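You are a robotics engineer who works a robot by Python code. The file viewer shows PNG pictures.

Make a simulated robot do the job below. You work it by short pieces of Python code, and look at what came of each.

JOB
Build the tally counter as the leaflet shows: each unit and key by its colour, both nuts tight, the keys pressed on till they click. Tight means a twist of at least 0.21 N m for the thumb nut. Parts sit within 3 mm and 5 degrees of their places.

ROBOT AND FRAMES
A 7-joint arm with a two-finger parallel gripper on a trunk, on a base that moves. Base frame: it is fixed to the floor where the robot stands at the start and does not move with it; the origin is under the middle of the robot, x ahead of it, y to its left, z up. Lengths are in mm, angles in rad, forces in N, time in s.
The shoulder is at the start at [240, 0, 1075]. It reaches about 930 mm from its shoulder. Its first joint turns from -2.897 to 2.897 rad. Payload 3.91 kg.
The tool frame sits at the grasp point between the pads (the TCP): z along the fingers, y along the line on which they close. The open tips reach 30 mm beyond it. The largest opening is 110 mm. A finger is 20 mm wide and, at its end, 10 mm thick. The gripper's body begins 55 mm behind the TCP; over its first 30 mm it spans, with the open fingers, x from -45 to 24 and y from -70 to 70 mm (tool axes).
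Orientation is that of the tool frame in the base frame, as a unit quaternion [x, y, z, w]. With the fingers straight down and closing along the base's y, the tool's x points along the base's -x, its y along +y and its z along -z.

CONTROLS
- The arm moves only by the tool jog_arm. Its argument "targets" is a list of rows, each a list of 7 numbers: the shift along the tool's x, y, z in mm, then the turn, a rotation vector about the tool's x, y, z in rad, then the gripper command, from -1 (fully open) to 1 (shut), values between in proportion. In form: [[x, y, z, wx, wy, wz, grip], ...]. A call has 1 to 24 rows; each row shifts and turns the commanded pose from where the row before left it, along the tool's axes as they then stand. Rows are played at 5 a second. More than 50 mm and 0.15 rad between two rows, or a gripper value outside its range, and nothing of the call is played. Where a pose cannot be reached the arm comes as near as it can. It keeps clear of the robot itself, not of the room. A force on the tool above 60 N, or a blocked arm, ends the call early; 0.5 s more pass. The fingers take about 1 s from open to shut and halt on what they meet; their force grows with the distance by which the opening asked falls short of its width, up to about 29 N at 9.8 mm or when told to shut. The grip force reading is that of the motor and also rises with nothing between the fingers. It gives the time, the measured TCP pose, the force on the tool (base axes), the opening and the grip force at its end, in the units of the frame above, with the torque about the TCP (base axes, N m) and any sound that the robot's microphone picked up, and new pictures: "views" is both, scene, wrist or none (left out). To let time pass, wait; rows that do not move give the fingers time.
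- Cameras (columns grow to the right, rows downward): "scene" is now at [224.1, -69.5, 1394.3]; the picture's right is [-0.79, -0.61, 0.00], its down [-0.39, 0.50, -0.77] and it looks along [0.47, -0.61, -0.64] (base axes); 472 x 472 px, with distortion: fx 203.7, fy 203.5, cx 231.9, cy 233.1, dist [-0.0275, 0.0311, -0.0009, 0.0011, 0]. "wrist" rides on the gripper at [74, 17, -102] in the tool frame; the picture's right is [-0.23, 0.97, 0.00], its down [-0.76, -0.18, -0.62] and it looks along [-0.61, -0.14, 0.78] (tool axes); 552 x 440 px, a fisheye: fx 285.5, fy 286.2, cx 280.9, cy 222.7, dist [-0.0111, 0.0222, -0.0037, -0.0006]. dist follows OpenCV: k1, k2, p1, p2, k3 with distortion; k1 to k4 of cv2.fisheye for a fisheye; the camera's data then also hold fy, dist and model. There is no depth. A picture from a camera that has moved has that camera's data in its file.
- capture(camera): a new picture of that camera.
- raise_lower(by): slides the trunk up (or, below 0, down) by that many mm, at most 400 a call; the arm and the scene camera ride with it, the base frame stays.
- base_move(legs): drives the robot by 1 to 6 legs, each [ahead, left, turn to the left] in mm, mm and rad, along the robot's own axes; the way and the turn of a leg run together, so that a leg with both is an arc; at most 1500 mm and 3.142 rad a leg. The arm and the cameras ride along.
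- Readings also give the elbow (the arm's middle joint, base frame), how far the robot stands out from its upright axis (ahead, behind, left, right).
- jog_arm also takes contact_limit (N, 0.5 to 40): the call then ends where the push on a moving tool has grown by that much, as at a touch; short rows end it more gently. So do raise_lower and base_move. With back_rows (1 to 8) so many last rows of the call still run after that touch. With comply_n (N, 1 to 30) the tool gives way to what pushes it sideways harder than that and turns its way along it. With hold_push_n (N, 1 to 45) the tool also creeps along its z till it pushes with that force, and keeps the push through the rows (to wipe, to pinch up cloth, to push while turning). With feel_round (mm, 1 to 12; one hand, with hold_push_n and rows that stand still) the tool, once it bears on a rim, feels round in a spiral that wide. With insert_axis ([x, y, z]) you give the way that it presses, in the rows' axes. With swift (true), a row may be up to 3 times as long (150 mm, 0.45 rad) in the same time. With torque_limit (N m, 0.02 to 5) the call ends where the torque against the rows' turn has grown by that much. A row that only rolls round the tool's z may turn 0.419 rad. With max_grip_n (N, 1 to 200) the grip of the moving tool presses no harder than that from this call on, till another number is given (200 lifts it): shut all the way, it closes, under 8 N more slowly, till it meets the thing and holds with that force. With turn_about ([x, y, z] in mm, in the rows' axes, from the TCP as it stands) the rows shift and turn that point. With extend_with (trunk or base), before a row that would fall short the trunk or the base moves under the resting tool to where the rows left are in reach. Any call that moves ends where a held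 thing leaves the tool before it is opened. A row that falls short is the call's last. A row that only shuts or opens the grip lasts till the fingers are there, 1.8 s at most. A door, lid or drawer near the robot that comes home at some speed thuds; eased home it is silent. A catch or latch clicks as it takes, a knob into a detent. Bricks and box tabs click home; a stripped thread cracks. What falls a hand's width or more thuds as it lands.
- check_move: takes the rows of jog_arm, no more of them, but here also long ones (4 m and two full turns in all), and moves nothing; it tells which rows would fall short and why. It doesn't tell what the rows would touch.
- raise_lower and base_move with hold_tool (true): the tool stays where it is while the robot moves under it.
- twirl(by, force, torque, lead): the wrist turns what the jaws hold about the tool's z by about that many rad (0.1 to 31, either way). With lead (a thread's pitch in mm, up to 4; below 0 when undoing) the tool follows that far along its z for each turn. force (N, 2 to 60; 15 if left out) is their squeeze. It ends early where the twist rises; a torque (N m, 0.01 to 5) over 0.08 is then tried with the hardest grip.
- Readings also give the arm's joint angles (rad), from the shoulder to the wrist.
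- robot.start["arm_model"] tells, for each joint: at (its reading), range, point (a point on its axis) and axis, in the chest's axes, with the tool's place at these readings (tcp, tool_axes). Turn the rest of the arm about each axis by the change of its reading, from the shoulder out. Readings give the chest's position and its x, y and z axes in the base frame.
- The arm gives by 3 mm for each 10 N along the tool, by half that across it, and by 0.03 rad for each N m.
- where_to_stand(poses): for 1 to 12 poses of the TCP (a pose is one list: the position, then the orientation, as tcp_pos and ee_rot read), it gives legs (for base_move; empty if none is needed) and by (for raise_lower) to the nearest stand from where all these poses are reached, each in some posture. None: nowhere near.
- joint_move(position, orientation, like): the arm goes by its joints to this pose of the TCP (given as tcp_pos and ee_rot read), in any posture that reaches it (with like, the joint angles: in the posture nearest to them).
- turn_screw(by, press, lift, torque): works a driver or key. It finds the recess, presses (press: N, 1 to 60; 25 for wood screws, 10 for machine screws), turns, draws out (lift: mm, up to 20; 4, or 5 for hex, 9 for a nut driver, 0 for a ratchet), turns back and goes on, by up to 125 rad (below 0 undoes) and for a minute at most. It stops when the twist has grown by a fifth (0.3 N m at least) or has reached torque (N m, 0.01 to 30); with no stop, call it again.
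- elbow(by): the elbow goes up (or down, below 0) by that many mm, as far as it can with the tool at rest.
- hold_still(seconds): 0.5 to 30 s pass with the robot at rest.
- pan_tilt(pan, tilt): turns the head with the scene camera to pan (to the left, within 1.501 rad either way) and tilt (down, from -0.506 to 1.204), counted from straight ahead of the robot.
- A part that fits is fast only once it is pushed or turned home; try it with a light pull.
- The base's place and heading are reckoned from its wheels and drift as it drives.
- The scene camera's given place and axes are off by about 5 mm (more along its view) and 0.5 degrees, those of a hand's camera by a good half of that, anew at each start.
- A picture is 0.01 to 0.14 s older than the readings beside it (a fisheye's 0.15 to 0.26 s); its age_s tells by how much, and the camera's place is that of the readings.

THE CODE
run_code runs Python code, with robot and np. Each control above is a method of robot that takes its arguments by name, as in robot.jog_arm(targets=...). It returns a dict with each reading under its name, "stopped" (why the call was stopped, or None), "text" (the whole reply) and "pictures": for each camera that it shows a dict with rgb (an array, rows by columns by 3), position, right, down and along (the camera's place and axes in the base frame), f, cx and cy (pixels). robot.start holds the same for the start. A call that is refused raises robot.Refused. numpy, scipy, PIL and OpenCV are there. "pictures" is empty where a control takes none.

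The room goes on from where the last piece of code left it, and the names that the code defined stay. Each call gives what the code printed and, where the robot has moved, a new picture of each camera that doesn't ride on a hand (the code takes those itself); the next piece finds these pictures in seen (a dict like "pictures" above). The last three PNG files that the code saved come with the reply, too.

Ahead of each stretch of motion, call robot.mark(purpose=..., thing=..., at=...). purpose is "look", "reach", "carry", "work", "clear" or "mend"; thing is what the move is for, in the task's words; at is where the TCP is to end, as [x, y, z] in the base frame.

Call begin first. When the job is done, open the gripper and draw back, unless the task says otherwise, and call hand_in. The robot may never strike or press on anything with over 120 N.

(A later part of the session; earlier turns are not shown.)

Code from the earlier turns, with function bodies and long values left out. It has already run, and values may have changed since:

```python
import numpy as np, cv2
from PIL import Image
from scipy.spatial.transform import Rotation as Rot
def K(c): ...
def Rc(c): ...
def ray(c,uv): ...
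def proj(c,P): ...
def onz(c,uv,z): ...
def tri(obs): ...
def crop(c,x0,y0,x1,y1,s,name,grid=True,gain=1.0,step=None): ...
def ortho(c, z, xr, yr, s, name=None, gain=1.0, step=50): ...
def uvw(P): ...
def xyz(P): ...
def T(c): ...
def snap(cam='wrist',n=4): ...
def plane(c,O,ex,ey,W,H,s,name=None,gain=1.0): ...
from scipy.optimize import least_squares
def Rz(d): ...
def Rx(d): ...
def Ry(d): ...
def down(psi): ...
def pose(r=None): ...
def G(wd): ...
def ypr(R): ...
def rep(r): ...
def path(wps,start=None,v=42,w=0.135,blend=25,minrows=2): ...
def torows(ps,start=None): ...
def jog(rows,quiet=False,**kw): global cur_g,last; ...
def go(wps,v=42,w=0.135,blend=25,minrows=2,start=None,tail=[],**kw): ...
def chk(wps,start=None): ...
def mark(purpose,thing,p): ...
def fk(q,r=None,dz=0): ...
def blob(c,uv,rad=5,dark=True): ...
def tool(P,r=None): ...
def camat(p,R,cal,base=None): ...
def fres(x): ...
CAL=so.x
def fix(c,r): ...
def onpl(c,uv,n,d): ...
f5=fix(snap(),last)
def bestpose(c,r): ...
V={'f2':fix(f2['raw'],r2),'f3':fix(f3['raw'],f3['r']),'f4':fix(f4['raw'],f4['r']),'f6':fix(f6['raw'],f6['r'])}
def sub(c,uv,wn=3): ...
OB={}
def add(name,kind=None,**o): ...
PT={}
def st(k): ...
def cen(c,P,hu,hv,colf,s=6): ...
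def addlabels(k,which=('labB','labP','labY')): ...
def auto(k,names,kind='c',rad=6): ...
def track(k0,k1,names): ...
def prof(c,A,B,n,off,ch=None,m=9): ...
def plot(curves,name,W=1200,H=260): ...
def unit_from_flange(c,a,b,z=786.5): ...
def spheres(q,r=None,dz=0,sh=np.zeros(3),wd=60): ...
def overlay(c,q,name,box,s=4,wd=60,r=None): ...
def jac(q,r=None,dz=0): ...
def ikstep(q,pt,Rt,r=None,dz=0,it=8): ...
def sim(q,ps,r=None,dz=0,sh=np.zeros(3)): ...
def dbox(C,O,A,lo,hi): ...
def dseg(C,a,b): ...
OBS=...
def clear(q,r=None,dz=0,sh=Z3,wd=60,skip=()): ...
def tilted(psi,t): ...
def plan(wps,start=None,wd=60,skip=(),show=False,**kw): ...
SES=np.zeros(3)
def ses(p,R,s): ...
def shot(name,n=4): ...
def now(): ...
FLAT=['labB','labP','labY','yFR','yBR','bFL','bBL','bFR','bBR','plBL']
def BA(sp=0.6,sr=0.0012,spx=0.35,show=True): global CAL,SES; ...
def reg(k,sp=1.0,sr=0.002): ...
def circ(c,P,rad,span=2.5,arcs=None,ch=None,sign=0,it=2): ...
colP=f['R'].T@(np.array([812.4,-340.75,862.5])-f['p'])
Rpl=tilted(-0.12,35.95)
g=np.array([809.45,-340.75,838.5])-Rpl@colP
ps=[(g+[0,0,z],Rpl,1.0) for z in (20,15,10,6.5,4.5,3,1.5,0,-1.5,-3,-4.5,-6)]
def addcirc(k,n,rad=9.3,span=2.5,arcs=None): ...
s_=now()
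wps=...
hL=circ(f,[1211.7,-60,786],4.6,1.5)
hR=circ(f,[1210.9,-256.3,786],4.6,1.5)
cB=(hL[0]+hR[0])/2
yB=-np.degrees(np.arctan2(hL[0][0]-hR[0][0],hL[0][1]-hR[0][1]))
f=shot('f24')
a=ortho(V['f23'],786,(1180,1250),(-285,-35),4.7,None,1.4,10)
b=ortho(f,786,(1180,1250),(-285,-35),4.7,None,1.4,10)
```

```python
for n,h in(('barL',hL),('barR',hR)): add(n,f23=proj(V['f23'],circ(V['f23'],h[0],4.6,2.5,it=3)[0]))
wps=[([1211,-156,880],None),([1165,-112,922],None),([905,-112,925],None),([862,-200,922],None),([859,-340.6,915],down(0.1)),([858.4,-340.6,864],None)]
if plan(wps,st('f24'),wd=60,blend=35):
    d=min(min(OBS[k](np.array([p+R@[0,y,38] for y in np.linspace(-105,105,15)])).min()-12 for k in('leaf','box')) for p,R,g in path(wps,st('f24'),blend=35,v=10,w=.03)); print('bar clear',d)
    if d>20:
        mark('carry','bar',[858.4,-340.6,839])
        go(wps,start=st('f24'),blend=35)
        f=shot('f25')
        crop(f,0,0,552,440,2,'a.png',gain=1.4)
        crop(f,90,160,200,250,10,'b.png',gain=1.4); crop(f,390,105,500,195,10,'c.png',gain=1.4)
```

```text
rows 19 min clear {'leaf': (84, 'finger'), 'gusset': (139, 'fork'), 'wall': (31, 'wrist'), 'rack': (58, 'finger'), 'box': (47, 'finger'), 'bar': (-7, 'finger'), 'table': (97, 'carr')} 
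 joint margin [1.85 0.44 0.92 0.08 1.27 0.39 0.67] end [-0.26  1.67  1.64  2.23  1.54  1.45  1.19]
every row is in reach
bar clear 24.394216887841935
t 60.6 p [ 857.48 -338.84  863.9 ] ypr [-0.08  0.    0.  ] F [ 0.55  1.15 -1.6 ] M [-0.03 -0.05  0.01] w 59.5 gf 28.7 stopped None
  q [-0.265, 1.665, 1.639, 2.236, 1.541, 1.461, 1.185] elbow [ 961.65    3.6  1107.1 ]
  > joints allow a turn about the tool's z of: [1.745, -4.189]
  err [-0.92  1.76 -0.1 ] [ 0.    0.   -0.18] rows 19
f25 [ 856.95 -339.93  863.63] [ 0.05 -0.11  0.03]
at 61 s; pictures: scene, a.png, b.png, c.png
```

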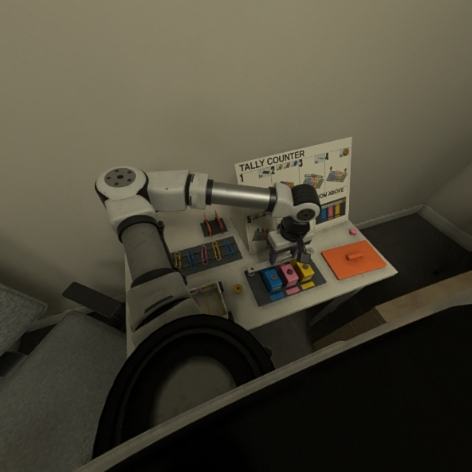

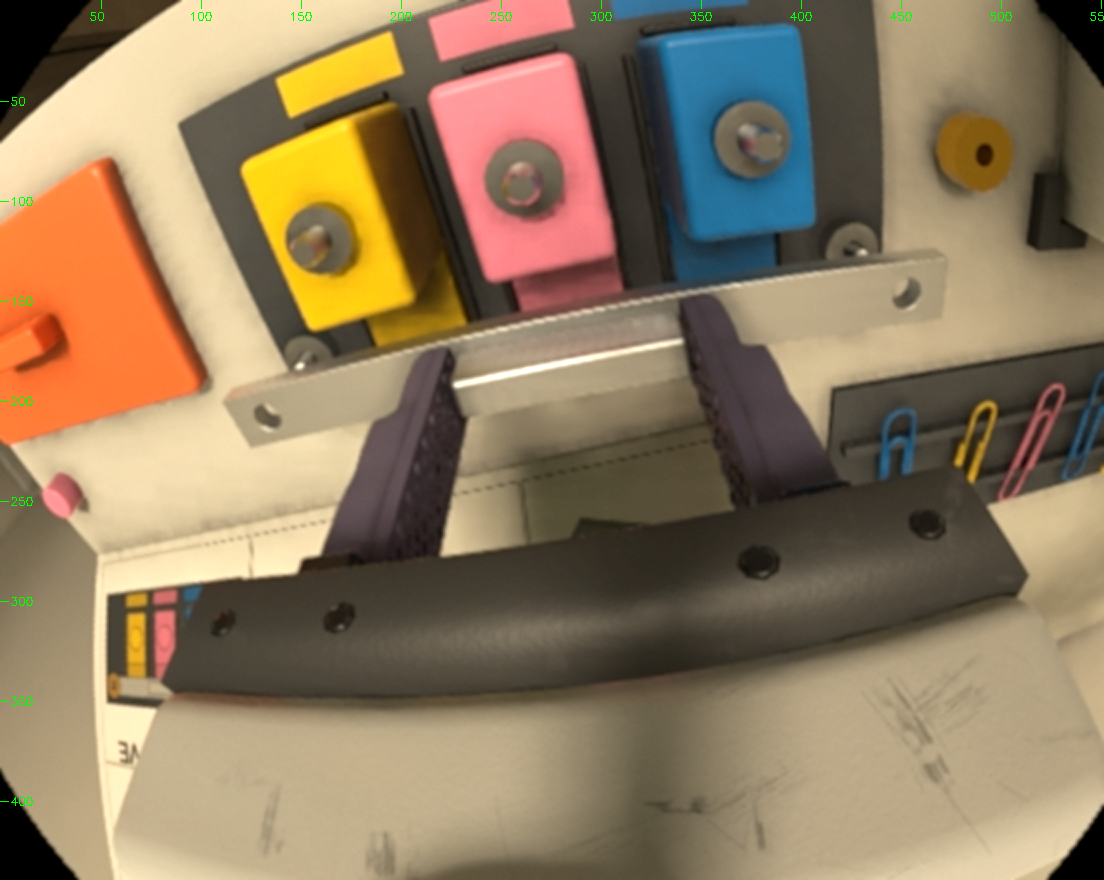

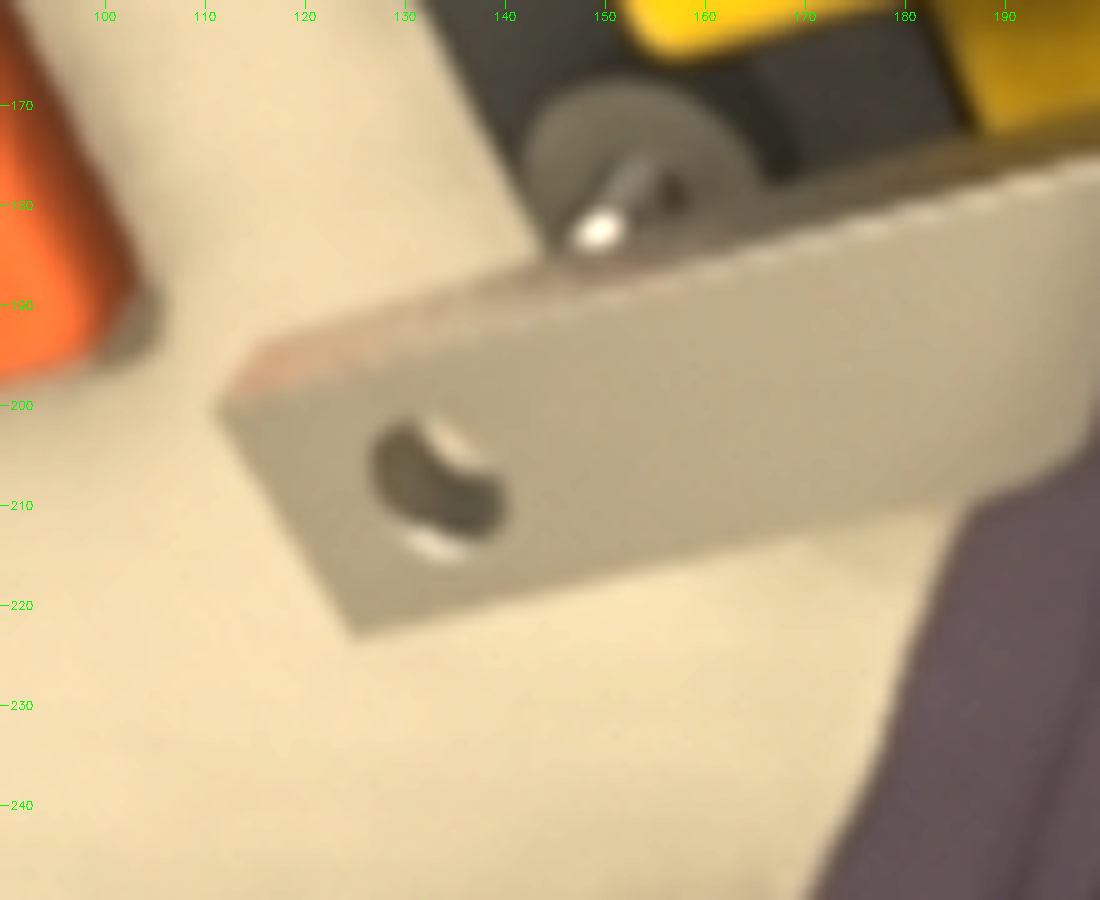

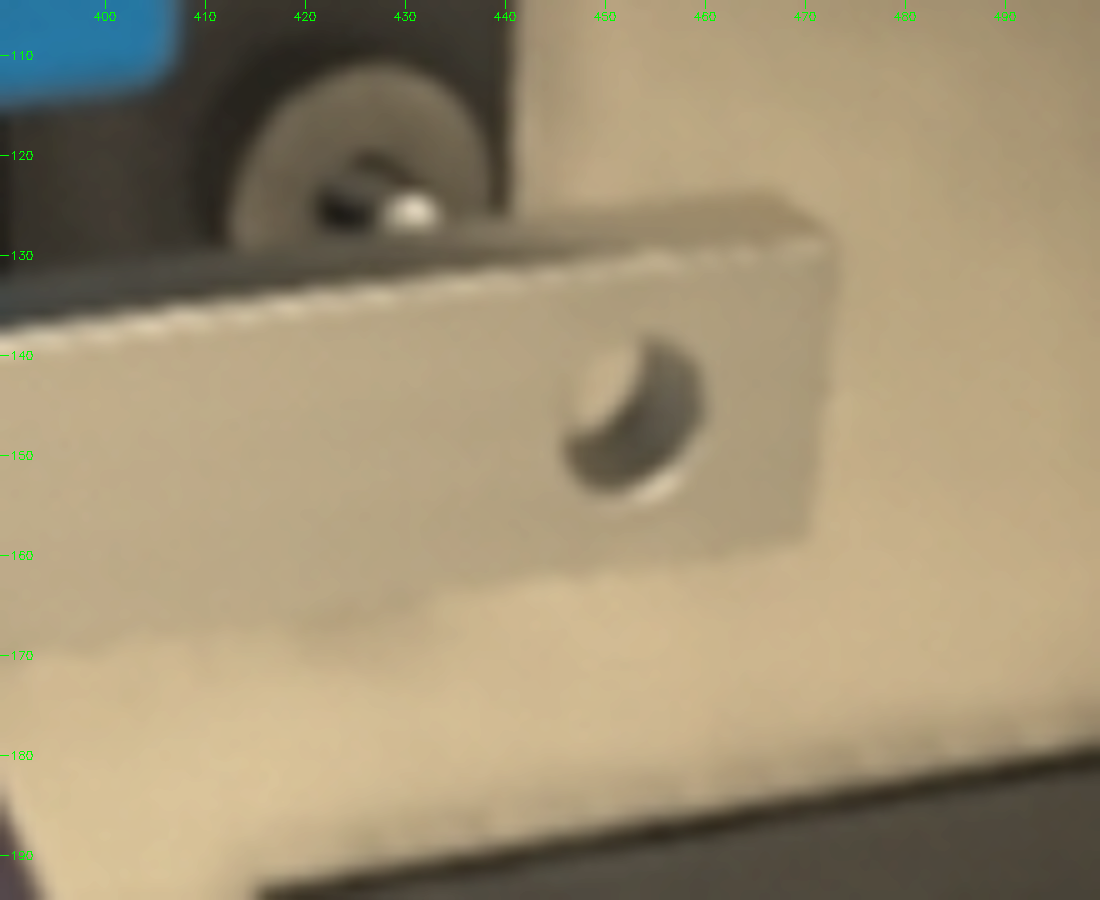

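```python
f=V['f25']; PT['stemP']=np.array([809.3,-340.8,838.5])
for n in('stemB','stemY','stemP'): addcirc('f25',n)
addlabels('f25',['labY']); add('plFR','c',f25=(88.5,62)); add('nut2','b',f25=(491.5,77,8)); add('pkey',f25=(31,247))
PT['colR']=np.array([858,-438.7,797.])
addcirc('f25','colL',10.2,2,[(100,285)]); addcirc('f25','colR',10.2,2,[(85,275)])
addcirc('f6','colR',10.2,2,[(30,260)]); addcirc('f8','colR',10.2,2,[(30,250)]); addcirc('f10','colR',10.2,2,[(30,260)]); addcirc('f2','colL',10.2,2); addcirc('f6','colL',10.2,2,[(45,260)]); addcirc('f20','colL',10.2,2,[(100,320)])
BA(show=['colL','colR','tipR','tipL','barL','barR','stemB','stemP','stemY','nut2','labY'])
f=V['f25']
cL=circ(f,np.r_[PT['colL'][:2],797],10.2,1.5,[(100,285)]); cR=circ(f,np.r_[PT['colR'][:2],797],10.2,1.5,[(85,275)]); print(cL,cR)
g=V['f24']; HT=[g['R'].T@(circ(g,h[0],4.6,2.5,it=3)[0]-g['p']) for h in(hL,hR)]; print(HT)
for h in HT: P=f['p']+f['R']@h; print(P,circ(f,P,4.5,1.2))
a=ortho(f,797,(830,890),(-465,-215),4.7,None,1.8,10);b=ortho(f,P[2],(830,890),(-465,-215),4.7,None,1.4,10); Image.fromarray(np.vstack([a,b])).save('b.png')
```

```text
stemB [ 808.64 -287.61  838.29] 9.07 0.06
  stemY [ 808.29 -390.36  838.99] 9.0 0.17
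  stemP [ 808.26 -339.02  838.5 ] 9.01 0.18
  colL [ 857.25 -243.5   796.95] 10.06 0.05
  colR [ 856.55 -435.59  797.  ] 10.14 0.07
  colR [ 857.41 -437.84  797.  ] 10.22 0.12
  colR [ 856.95 -436.84  797.  ] 10.03 0.12
  colR [ 857.3  -437.68  797.  ] 10.18 0.06
  colL [ 859.41 -242.4   796.95] 10.42 0.12
  colL [ 858.44 -242.24  796.95] 10.4 0.06
  colL [ 859.45 -243.04  796.95] 10.07 0.06
cal [-0.58 -2.    0.27] [ 0.02 -0.32 -0.12] [ 0.85 -0.24 -0.07] sd [0.46 0.28 0.7 ] [0.08 0.1  0.06] ses [-0.43 -0.9   0.05] cost 154
yFR [ 760.37 -412.3   787.94] sd [0.51 0.57 0.89] maxres 1.4 f21
colL [ 859.3  -242.21  796.36] sd [0.53 0.38 0.97] maxres 0.58 f6
tipR [ 857.96 -438.89  812.73] sd [0.67 0.74 0.97] maxres 0.32 f2
barR [1211.24 -256.41  786.27] sd [0.8  0.69 1.17] maxres 0.32 f22
barL [1211.93  -60.34  787.13] sd [0.66 0.46 0.94] maxres 0.31 f2
labY [ 768.03 -392.56  787.73] sd [0.5  0.5  0.88] maxres 0.86 f25
nut2 [ 827.96 -185.62  794.77] sd [0.5  0.51 0.9 ] maxres 0.57 f25
stemB [ 809.55 -288.08  838.82] sd [0.46 0.33 0.82] maxres 1.01 f25
tipL [ 859.91 -241.22  810.92] sd [0.81 0.52 1.09] maxres 1.11 f6
stemY [ 809.13 -393.1   839.25] sd [0.5  0.49 0.85] maxres 0.48 f16
stemP [ 809.1  -340.35  838.62] sd [0.48 0.4  1.15] maxres 0.21 f25
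colR [ 859.34 -440.57  794.08] sd [0.91 1.12 1.43] maxres 0.22 f10
f22 [1212.01 -156.35  887.34] [ 0.07 -0.08  0.22] [ 0.39  0.17 -0.23]
f23 [1211.89 -159.58  820.33] [-0.03 -0.23  0.26] [0.28 0.05 0.35]
f25 [ 857.46 -340.98  866.45] [ 0.03 -0.11  0.09] [ 0.15 -1.13  2.82]
(array([ 859.07, -242.74,  797.  ]), np.float64(10.251695910229206), np.float64(0.06063375345744504)) (array([ 858.11, -438.77,  797.  ]), np.float64(10.329036789689155), np.float64(0.05230832848427713))
[array([-0.55, 98.34, 33.38]), array([  0.19, -98.65,  33.48])]
[ 858.03 -242.59  833.22] (array([ 858.02, -242.17,  833.22]), np.float64(4.801505011681024), np.float64(0.19510130212410415))
[ 857.39 -439.57  832.82] (array([ 857.21, -439.99,  832.82]), np.float64(4.745303781763425), np.float64(0.15246138968507594))
at 61 s; pictures: b.png
```

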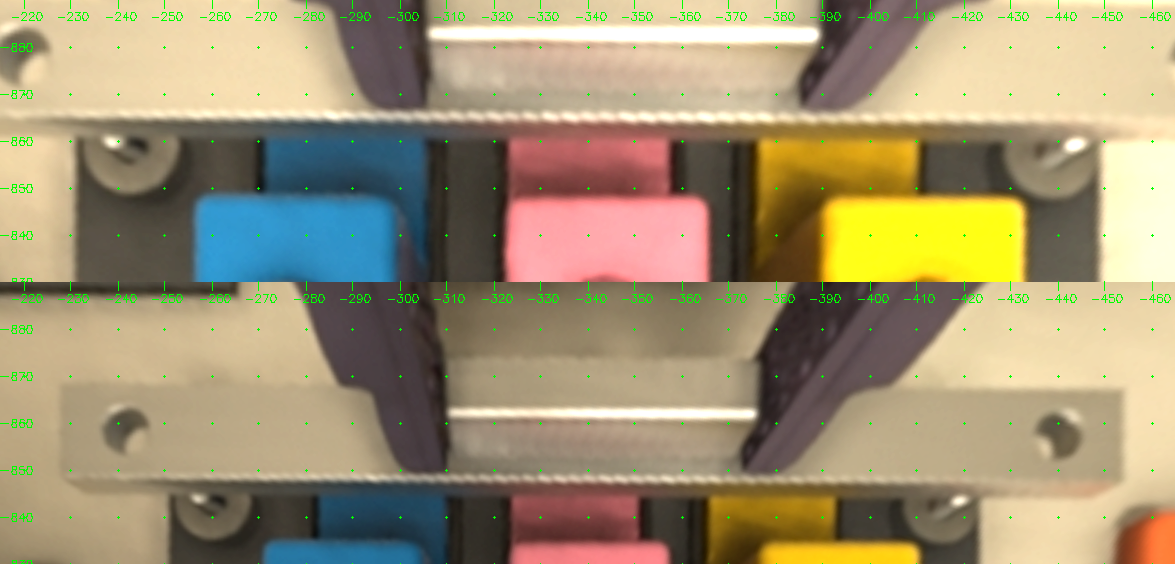

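```python
last=robot.hold_still(seconds=0.5); rep(last)
f=shot('f26'); print(f['raw']['age_s'])
for n in('stemB','stemY','stemP'): addcirc('f26',n)
addlabels('f26',['labY']); auto('f26',['plFR']); auto('f26',['nut2'],'b',8)
addcirc('f26','colL',10.2,2,[(100,275)]); addcirc('f26','colR',10.2,2,[(90,270)])
f=reg('f26')
cL=circ(f,np.r_[PT['colL'][:2],797],10.2,1.5,[(100,275)]); cR=circ(f,[858,-438.7,797],10.2,1.5,[(90,270)]); print(cL,cR)
for h in HT: P=f['p']+f['R']@h; print(P)
a=ortho(f,797,(830,890),(-465,-215),4.7,None,1.8,10);b=ortho(f,P[2],(830,890),(-465,-215),4.7,None,1.4,10); Image.fromarray(np.vstack([a,b])).save('b.png')
```

```text
t 61.1 p [ 857.42 -338.65  864.2 ] ypr [-0.22  0.    0.  ] F [-0.25 -0.19 -0.9 ] M [-0.04  0.05  0.01] w 59.5 gf 28.8 stopped None
  q [-0.265, 1.665, 1.639, 2.238, 1.539, 1.461, 1.187] elbow [ 957.05    6.11 1109.1 ]
  > mean force: [-0.07, 0.03, -1.28]
f26 [ 856.87 -339.64  863.8 ] [-0.08 -0.07  0.04]
0.19
  stemB [ 808.97 -286.42  838.82] 9.3 0.07
  stemY [ 808.48 -391.73  839.25] 9.36 0.25
  stemP [ 808.44 -339.31  838.62] 9.17 0.17
  colL [ 859.04 -241.33  796.36] 10.41 0.04
  colR [ 858.62 -439.78  794.08] 10.46 0.12
reg f26 [ 857.47 -340.72  863.74] [-0.03 -0.03  0.14] d [ 0.6  -1.09 -0.05] res {'plFR': np.float64(0.315), 'colL': np.float64(0.385), 'labY': np.float64(0.7), 'nut2': np.float64(0.175), 'stemB': np.float64(1.26), 'stemY': np.float64(0.63), 'stemP': np.float64(0.21), 'colR': np.float64(0.24499999999999997)}
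(array([ 859.32, -242.56,  797.  ]), np.float64(10.409619568108631), np.float64(0.0475499190864781)) (array([ 857.89, -438.66,  797.  ]), np.float64(10.265228994552274), np.float64(0.11925612498458005))
[ 858.09 -242.3   830.6 ]
[ 857.24 -439.29  830.04]
at 61 s; pictures: scene, b.png
```

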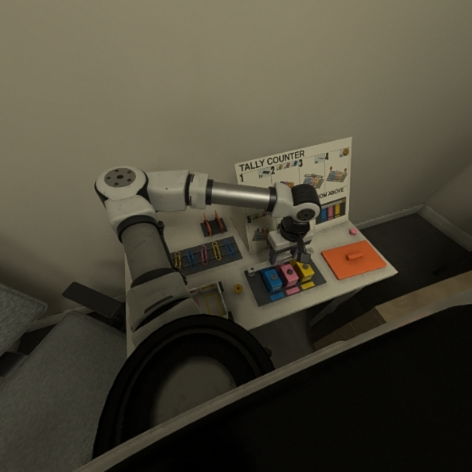

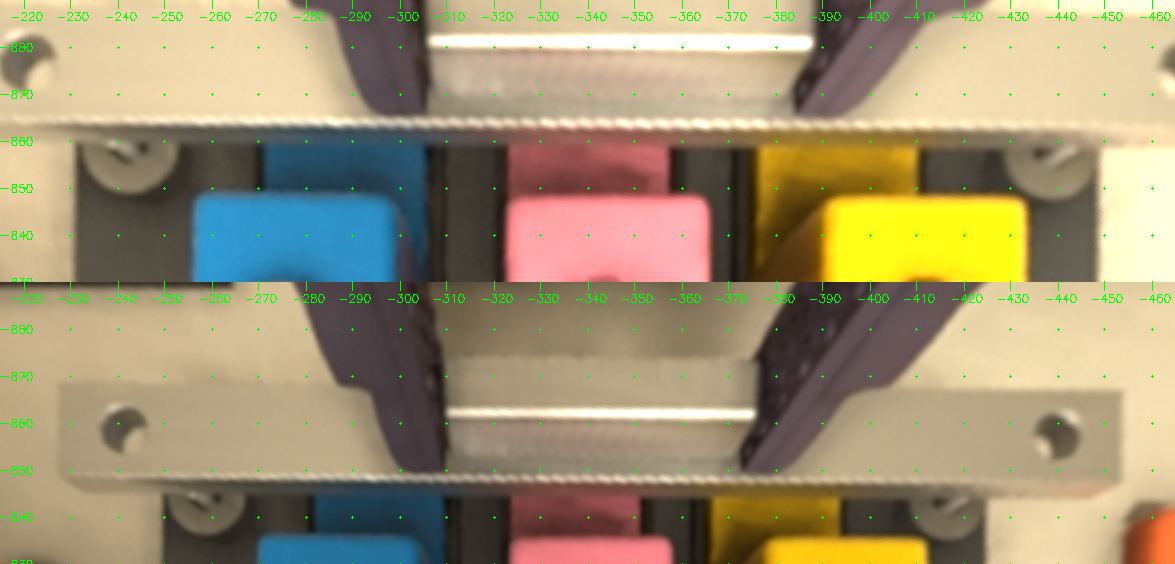

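```python
for k in ('f4','f6','f7','f13','f15','f20','f23','f25','f10'): V[k]['sig']=np.array([.6,.6,3])
for k in ('f3','f17','f18','f22','f11'): V[k]['sig']=np.array([1.5,2,2.5])
p0,R0_=bestpose(f5['raw'],f5['r']); V['f5']=camat(p0,R0_,CAL,f5); V['f5'].update(p=p0,R=R0_,p0=p0,R0=R0_,s=False)
track('f4','f5',['nut1','barR','matBL','rack1','rack2','div1','div2']); track('f13','f14',['nut1','div1','div2','rack1','bkey']); track('f18','f19',['bkeytop'])
add('div1',f24=(108.5,88)); add('div2',f24=(217,45))
import inspect
def BA(sp=0.6,sr=0.0012,spx=0.35,show=True):
    global CAL,SES
    ns=[n for n in OB if len(OB[n])>1]; vs=[k for k in V if any(k in OB[n] for n in ns)]; B=12
    x0=np.r_[CAL,SES,np.ravel([V[k].get('d',np.zeros(6)) for k in vs]),np.ravel([tri([(V[k],uv) for k,uv in OB[n].items()])[0] for n in ns])]
    sg=np.array([np.r_[V[k].get('sig',[sp]*3),[sr]*3] for k in vs])
    def cams(x):
        o={}
        for i,k in enumerate(vs):
            d=x[B+6*i:B+6+6*i]; p,R=V[k]['p0'],V[k]['R0']
            if V[k]['s']: p,R=ses(p,R,x[9:12])
            p=p+d[:3]; R=Rot.from_rotvec(d[3:]).as_matrix()@R
            o[k]=camat(p,R,x,V[k]); o[k].update(p=p,R=R,d=d)
        return o
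    ids={k:[j for j,n in enumerate(ns) if k in OB[n]] for k in vs}; ob={k:np.array([OB[ns[j]][k] for j in ids[k]]) for k in vs}
    fl=[ns.index(n) for n in FLAT]; eq=[(ns.index(a),ns.index(b)) for a,b in(('colL','colR'),('barL','barR'),('stemB','stemP'),('stemY','stemP'),('bcol','ycol'),('pcol','ycol'),('nut1','nut2'))]
    def res(x):
        cs=cams(x); X=x[B+6*len(vs):].reshape(-1,3)
        e=[((proj(cs[k],X[ids[k]])-ob[k])/spx).ravel() for k in vs]
        fr=fres(x[:9]); fr[:-9]*=0.6
        return np.r_[np.concatenate(e),(x[B:B+6*len(vs)].reshape(-1,6)/sg).ravel(),fr,x[9:12]/[5,5,.01],(X[fl,2]-X[fl,2].mean())/0.3,[(X[a,2]-X[b,2])/0.3 for a,b in eq]]
    so=least_squares(res,x0,x_scale='jac',loss='soft_l1',f_scale=2,max_nfev=8); x=so.x; CAL=x[:9]; SES=x[9:12]; cs=cams(x); V.update(cs)
    sd=np.sqrt(np.diag(np.linalg.inv(so.jac.T@so.jac)))
    print('cal',CAL[:3],np.degrees(CAL[3:6]),CAL[6:],'sd',sd[:3],np.degrees(sd[3:6]),'ses',SES*[1,1,57.3],'cost',round(so.cost))
    for j,n in enumerate(ns):
        a=B+6*len(vs)+3*j; PT[n]=x[a:a+3]; m=max((np.linalg.norm(proj(cs[k],PT[n])-uv),k) for k,uv in OB[n].items())
        if show is True or (show and n in show) or m[0]>1.3: print(n,PT[n],'sd',sd[a:a+3],'maxres',round(m[0],2),m[1])
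    print({k:V[k]['d'][:3].round(1).tolist() for k in vs})
BA()
f=V['f26']; zc=PT['colL'][2]
cL=circ(f,PT['colL'],10.3,1.5,[(100,275)]); cR=circ(f,np.r_[PT['colR'][:2],zc],10.3,1.5,[(90,270)]); print(cL,cR)
g=V['f24']; HT=[g['R'].T@(circ(g,PT[n],4.6,2.5,it=3)[0]-g['p']) for n in('barL','barR')]; print(HT)
for h in HT: print(f['p']+f['R']@h)
print(f['p'],ypr(f['R']))
```

```text
cal [-0.59 -1.99  0.34] [ 0.03 -0.32 -0.12] [ 0.84 -0.25 -0.05] sd [0.45 0.26 0.7 ] [0.07 0.1  0.06] ses [-0.42 -0.88  0.05] cost 163
plFR [ 758.29 -455.72  786.54] sd [0.54 0.7  0.89] maxres 0.48 f2
plBL [ 879.   -225.29  787.31] sd [0.6  0.38 0.84] maxres 0.73 f2
yFR [ 760.39 -412.29  788.07] sd [0.51 0.54 0.84] maxres 1.42 f21
yBR [ 775.14 -413.04  787.53] sd [0.51 0.54 0.83] maxres 0.39 f2
colL [ 859.69 -241.88  795.52] sd [0.53 0.41 0.92] maxres 1.01 f2
tipR [ 857.97 -438.88  812.86] sd [0.66 0.72 0.95] maxres 0.26 f2
nut1 [1073.67   66.19  796.13] sd [0.53 0.42 0.79] maxres 0.61 f11
barR [1211.1  -256.18  786.68] sd [0.71 0.6  0.96] maxres 0.46 f22
barL [1212.17  -60.32  786.81] sd [0.67 0.47 0.95] maxres 0.32 f2
matBL [1028.14   88.11  783.02] sd [0.55 0.48 0.86] maxres 0.69 f12
matBR [1026.79 -241.65  783.74] sd [0.61 0.74 1.24] maxres 0.71 f3
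rack1 [1057.17 -141.61  779.96] sd [0.53 0.41 0.92] maxres 0.36 f2
rack2 [1128.04 -142.49  780.62] sd [0.62 0.42 0.97] maxres 1.36 f11
div1 [1138.4  -209.37  822.5 ] sd [0.58 0.47 0.89] maxres 1.28 f11
div2 [1138.53 -164.6   823.08] sd [0.55 0.41 0.85] maxres 0.72 f22
bcol [1085.92  -58.59  830.8 ] sd [0.68 0.4  1.07] maxres 0.3 f2
labB [ 768.7  -287.48  787.73] sd [0.47 0.32 0.82] maxres 0.23 f16
labP [ 768.35 -340.06  787.87] sd [0.48 0.36 0.82] maxres 0.19 f10
labY [ 768.06 -392.66  787.76] sd [0.5  0.47 0.82] maxres 0.71 f25
plFL [ 759.34 -224.39  786.71] sd [0.47 0.39 0.86] maxres 0.41 f15
nut2 [ 827.87 -185.84  795.22] sd [0.48 0.47 0.8 ] maxres 0.6 f25
bFL [ 761.6  -266.89  787.76] sd [0.47 0.35 0.82] maxres 0.67 f7
bBL [ 776.08 -267.33  787.8 ] sd [0.48 0.34 0.83] maxres 0.21 f6
bFR [ 761.25 -307.4   787.59] sd [0.48 0.34 0.82] maxres 0.45 f6
bBR [ 775.74 -307.49  787.82] sd [0.47 0.34 0.82] maxres 0.82 f21
cl1 [ 742.85 -144.14  779.5 ] sd [0.51 1.44 2.03] maxres 0.21 f7
cl2 [ 865.47 -150.48  791.7 ] sd [1.3  1.25 1.72] maxres 0.47 f6
leafBL [ 931.33 -273.25  775.89] sd [0.68 0.92 1.54] maxres 0.35 f11
stemB [ 809.53 -287.95  839.  ] sd [0.45 0.33 0.78] maxres 0.84 f26
tipL [ 859.89 -241.23  811.12] sd [0.79 0.52 1.05] maxres 1.08 f6
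bkey [1175.32 -468.23  787.34] sd [0.93 2.64 1.55] maxres 0.22 f14
pkey [ 896.34 -671.22  785.  ] sd [1.08 2.38 1.29] maxres 0.57 f25
stemY [ 809.12 -393.11  839.09] sd [0.49 0.45 0.79] maxres 0.61 f16
pcol [1211.5  -394.21  830.86] sd [0.79 0.98 1.11] maxres 0.15 f17
ycol [1143.44   71.97  830.81] sd [0.66 0.49 1.07] maxres 0.2 f12
bkeytop [1176.77 -472.18  796.21] sd [0.78 1.91 2.96] maxres 0.18 f17
stemP [ 809.02 -340.29  838.99] sd [0.47 0.36 0.79] maxres 0.24 f26
colR [ 858.71 -439.77  795.34] sd [0.65 0.7  0.95] maxres 0.32 f10
{'f2': [-0.1, 0.1, -0.1], 'f3': [-0.2, 0.2, -0.0], 'f4': [0.7, -0.8, -0.9], 'f6': [0.2, 0.6, 0.4], 'f7': [-0.3, 0.6, 1.1], 'f8': [-0.3, -0.3, -0.8], 'f9': [0.1, -0.1, -0.7], 'f10': [0.1, -0.6, -1.8], 'f11': [0.1, 0.4, 0.2], 'f12': [-0.4, -0.7, 0.1], 'f13': [-0.3, 0.2, 0.3], 'f14': [0.1, 0.6, -0.2], 'f15': [-0.1, 0.5, 1.9], 'f16': [-0.2, -0.3, -1.2], 'f17': [-0.1, 0.5, -0.2], 'f18': [-0.1, -0.2, -0.3], 'f19': [-0.2, 0.2, -0.1], 'f20': [-0.4, 1.1, 3.4], 'f21': [0.9, 0.0, -0.6], 'f22': [0.6, 0.1, -0.3], 'f23': [0.3, -0.1, 0.4], 'f24': [0.4, 0.2, -0.5], 'f25': [0.1, -1.1, 3.0], 'f26': [0.5, -1.1, 0.0], 'f5': [-0.4, -0.1, -0.4]}
(array([ 859.98, -241.91,  795.52]), np.float64(10.49803548082766), np.float64(0.05209543586424559)) (array([ 858.52, -439.74,  795.52]), np.float64(10.34270156526622), np.float64(0.11854191052065932))
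[array([ 0.08, 97.94, 32.09]), array([  0.86, -98.11,  32.27])]
[ 857.45 -242.71  831.89]
[ 856.51 -438.76  831.37]
[ 857.42 -340.71  863.82] [-0.05 -0.05  0.1 ]
at 61 s; pictures: none, as the robot has not moved
```

```python
ps=[(np.array([859.0,-340.65,z]),down(-0.1),1.0) for z in (861,858,855.5,853,850,846,842.5,840,838,836.5,835,833.5,832)]
jog(torows(ps,st('f26')),contact_limit=7)
f=shot('f27')
crop(f,0,0,552,440,2,'a.png',gain=1.4)
crop(f,90,160,200,250,10,'b.png',gain=1.4); crop(f,400,105,510,195,10,'c.png',gain=1.4)
```

```text
t 63.3 p [ 859.3  -339.47  846.4 ] ypr [-0.22 -0.11  0.02] F [ 1.05 -0.27  0.7 ] M [-0.04  0.03  0.01] w 59.5 gf 28.7 stopped stopped in row 8: the force on the tool changed by as much as was asked; the commanded pose now lies on the row's line, as far along as the tool got
  q [-0.262, 1.644, 1.684, 2.229, 1.583, 1.438, 1.19] elbow [ 958.61    7.41 1100.7 ]
  > joints allow a turn about the tool's z of: [1.745, -4.189]
  > stopped in row 8: the force on the tool changed by as much as was asked; the commanded pose now lies on the row's line, as far along as the tool got
f27 [ 859.45 -339.91  845.79] [-0.04 -0.15  0.07]
at 63 s; pictures: scene, a.png, b.png, c.png
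```

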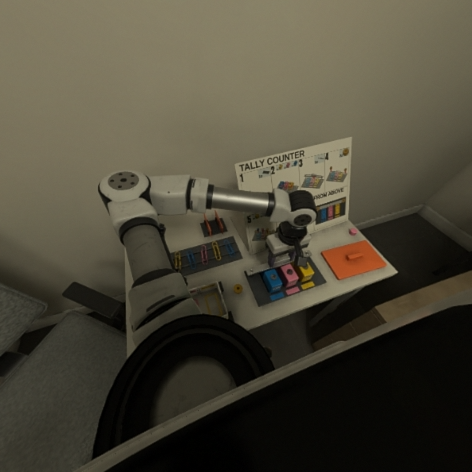

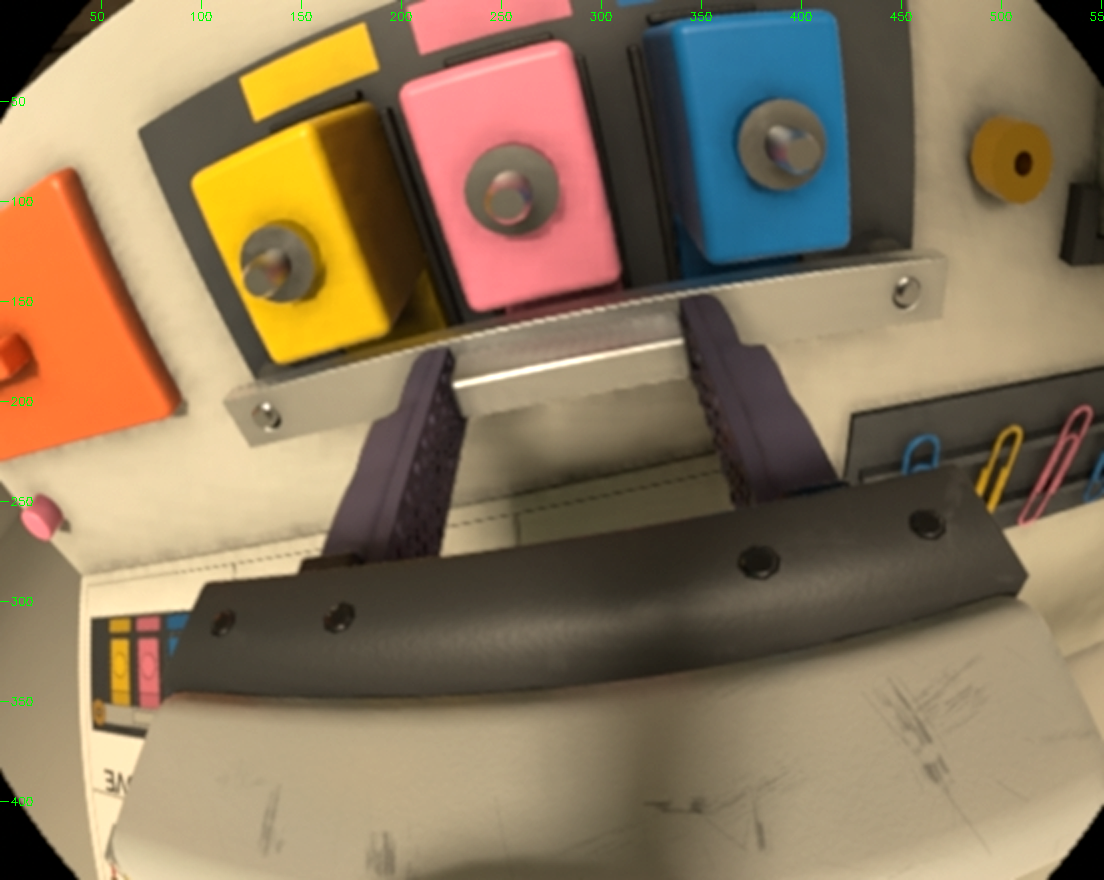

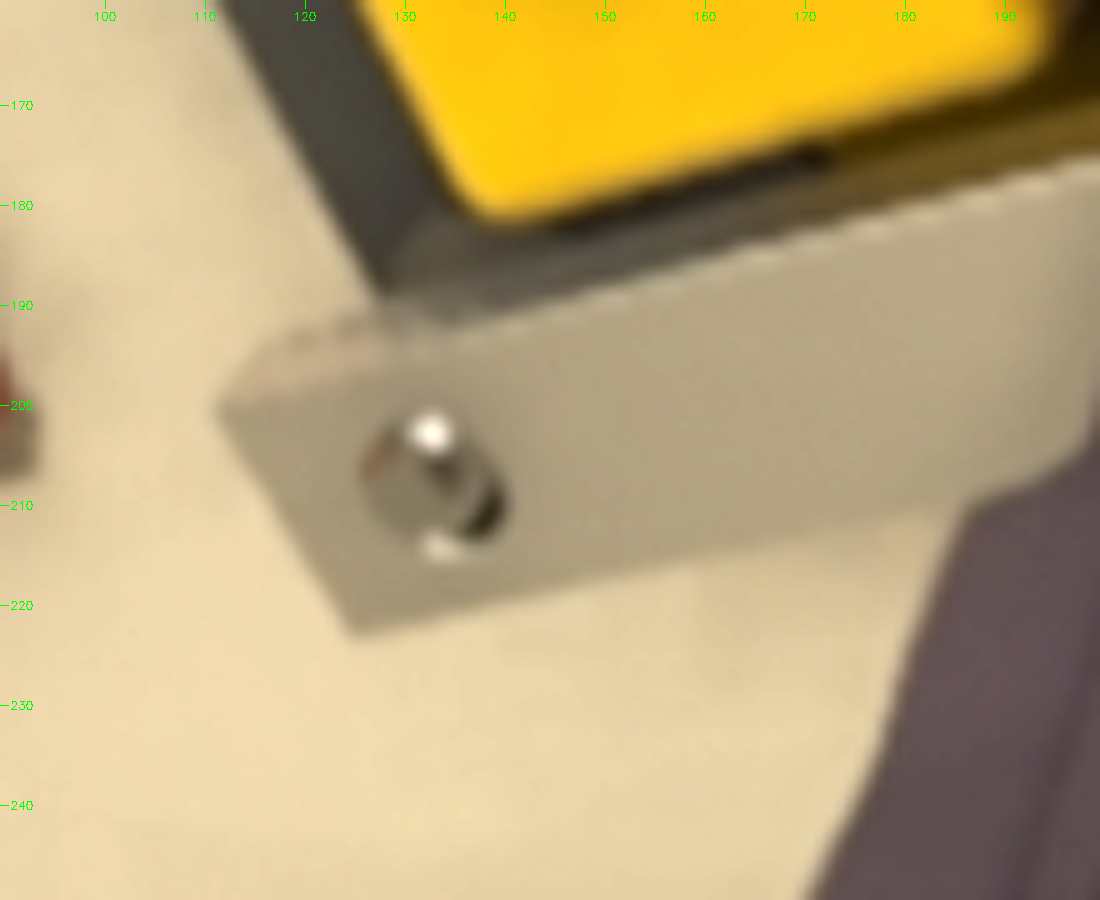

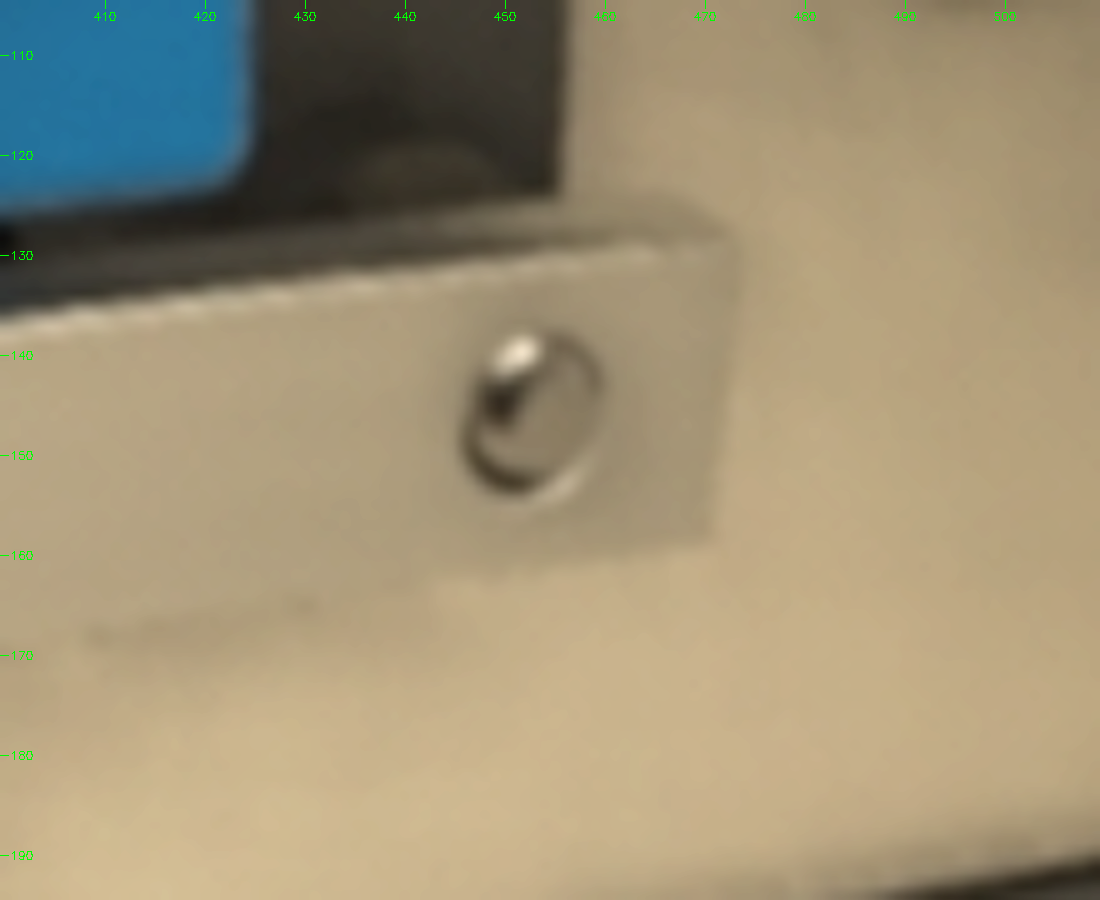

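```python
for n in('stemB','stemY','stemP'): addcirc('f27',n)
addlabels('f27',['labY']); auto('f27',['plFR']); auto('f27',['nut2'],'b',8)
f=reg('f27')
for h in HT: print(f['p']+f['R']@h)
a=ortho(f,814,(840,876),(-262,-222),15,None,1.6,5);b=ortho(f,814,(840,876),(-459,-419),15,None,1.6,5); Image.fromarray(np.hstack([a,b])).save('b.png')
a=plane(V['f8'],[857.9,-438.7,830]+np.array([0.83,0.56,0])*25,[-0.83,-0.56,0],[0,0,-1],50,55,11,None,1.5)
b=plane(V['f15'],[859.2,-242.6,830]+np.array([-0.73,0.68,0])*25,[0.73,-0.68,0],[0,0,-1],50,55,11,None,1.5)
im=np.hstack([a,b]).copy()
for z in range(780,830,5): cv2.line(im,(0,(830-z)*11),(20,(830-z)*11),(0,255,0)); cv2.putText(im,str(z),(22,(830-z)*11+4),0,0.4,(0,255,0))
Image.fromarray(im).save('a.png')
crop(V['f15'],380,130,520,230,8,'c.png',gain=1.8)
```

```text
stemB [ 809.13 -286.73  839.  ] 9.32 0.07
  stemY [ 808.81 -392.7   839.09] 9.41 0.35
  stemP [ 808.63 -339.74  838.99] 9.27 0.12
reg f27 [ 859.9  -340.61  845.22] [-0.05 -0.11  0.14] d [ 0.45 -0.7  -0.58] res 0.86
[ 859.97 -242.59  813.36]
[ 859.02 -438.65  812.71]
at 63 s; pictures: b.png, a.png, c.png
```

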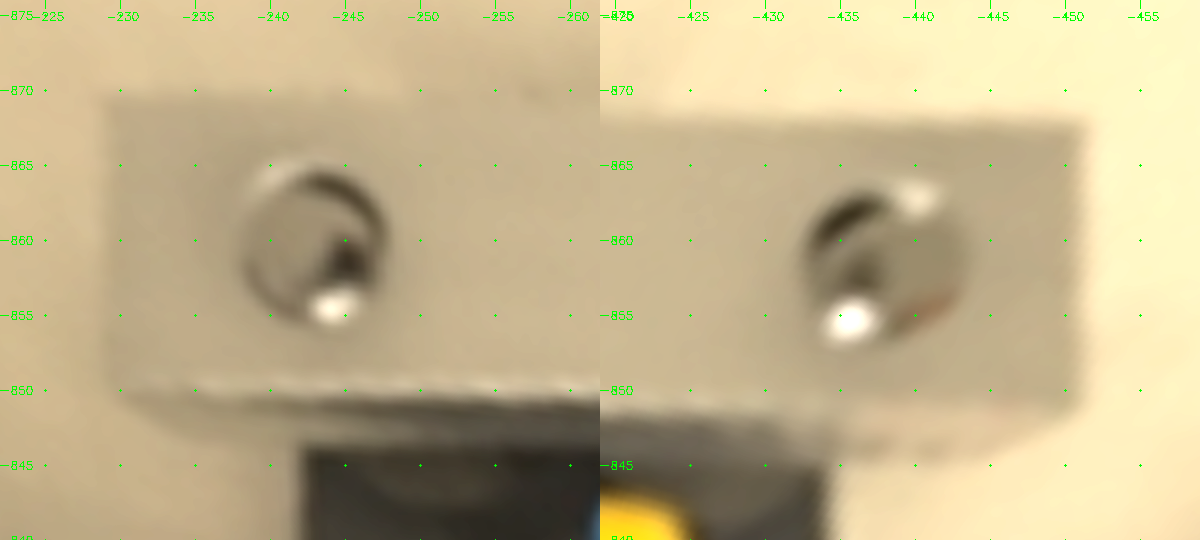

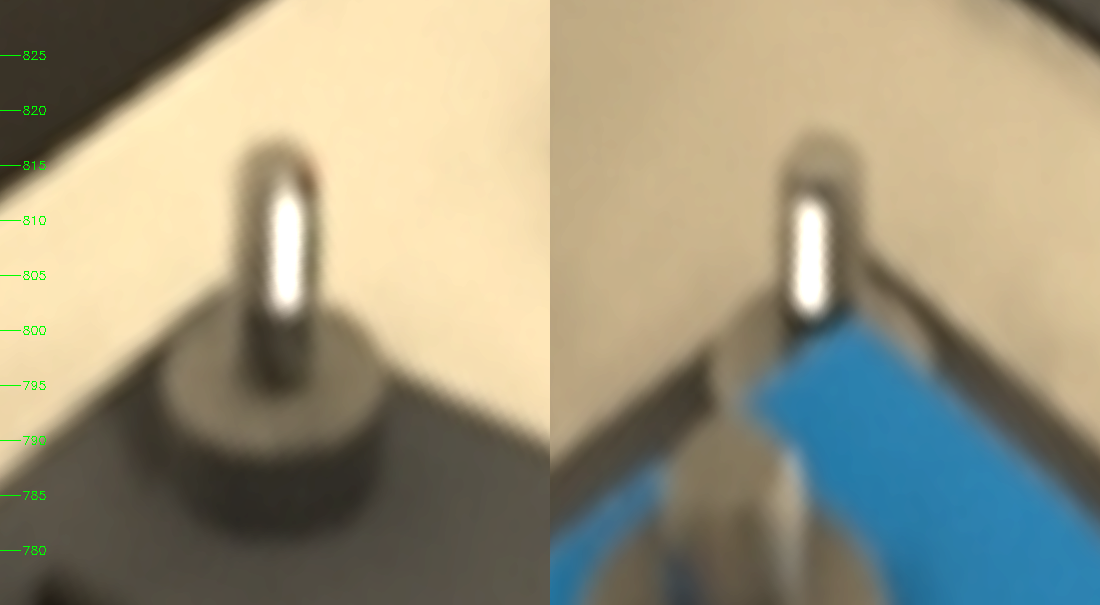

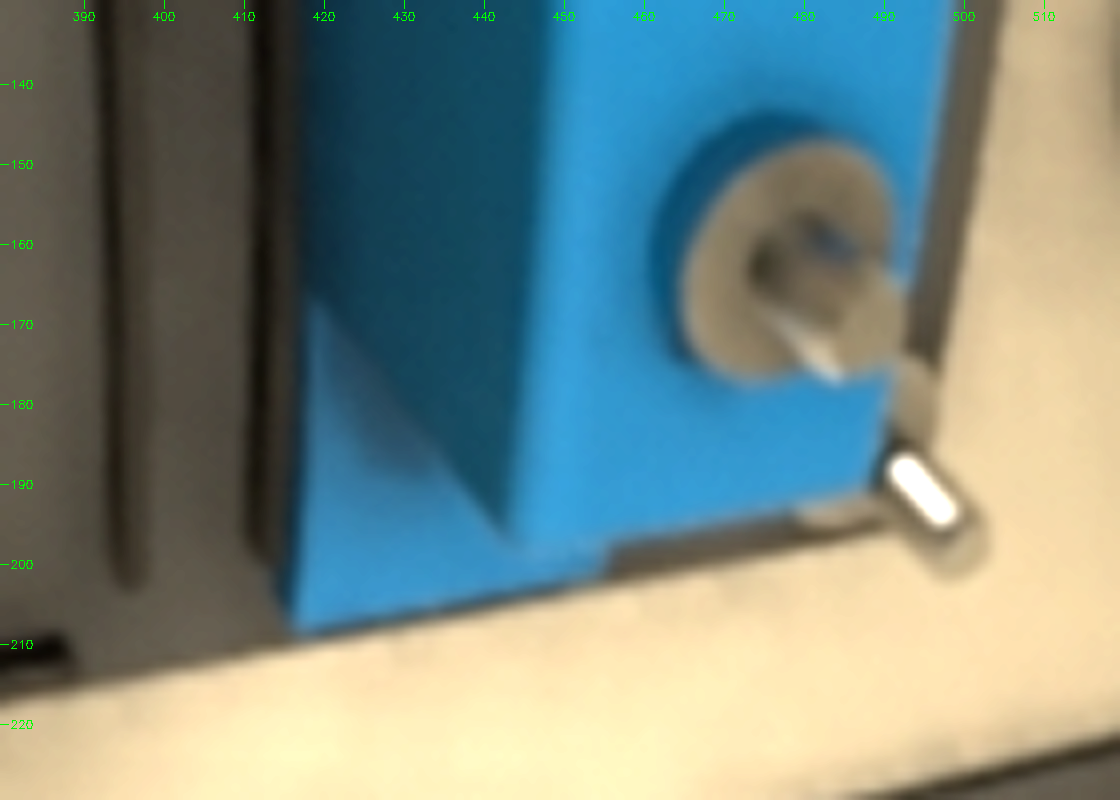

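```python
ps=[(np.array([858.95,-340.65,z]),down(-0.12),1.0) for z in (845.2,844,842.5,841,839.5,838,836.5,835,833.5,832,830.5)]
jog(torows(ps,st('f27')),contact_limit=9)
f=shot('f28')
for n in('stemB','stemY','stemP'): addcirc('f28',n)
addlabels('f28',['labY']); auto('f28',['plFR']); auto('f28',['nut2'],'b',8)
f=reg('f28')
for h in HT: print(f['p']+f['R']@h)
z=f['p'][2]-32.2
crop(f,0,0,552,440,2,'a.png',gain=1.4)
a=ortho(f,z,(840,876),(-262,-222),15,None,1.6,5);b=ortho(f,z,(840,876),(-459,-419),15,None,1.6,5); Image.fromarray(np.hstack([a,b])).save('b.png')
```

```text
t 64.9 p [ 858.59 -338.97  845.1 ] ypr [-0.22  0.    0.  ] F [ 0.65  0.87 -1.4 ] M [-0.02  0.    0.05] w 59.5 gf 29.0 stopped stopped in row 5: the force on the tool changed by as much as was asked; the commanded pose now lies on the row's line, as far along as the tool got
  q [-0.264, 1.644, 1.684, 2.231, 1.583, 1.436, 1.192] elbow [ 958.61    7.41 1100.7 ]
  > joints allow a turn about the tool's z of: [1.745, -4.189]
  > stopped in row 5: the force on the tool changed by as much as was asked; the commanded pose now lies on the row's line, as far along as the tool got
f28 [ 858.73 -339.98  844.73] [-0.13 -0.01 -0.02]
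  stemB [ 808.63 -287.39  839.  ] 9.26 0.06
  stemY [ 808.76 -392.52  839.09] 9.93 0.69
  stemP [ 808.13 -340.02  838.99] 9.26 0.18
reg f28 [ 859.52 -340.36  844.59] [-0.13 -0.02  0.15] d [ 0.79 -0.38 -0.15] res {'plFR': np.float64(0.06999999999999999), 'labY': np.float64(0.5249999999999999), 'nut2': np.float64(0.5249999999999999), 'stemB': np.float64(0.5249999999999999), 'stemY': np.float64(1.19), 'stemP': np.float64(0.385)}
[ 859.68 -242.33  812.76]
[ 858.45 -438.39  812.05]
at 65 s; pictures: scene, a.png, b.png
```

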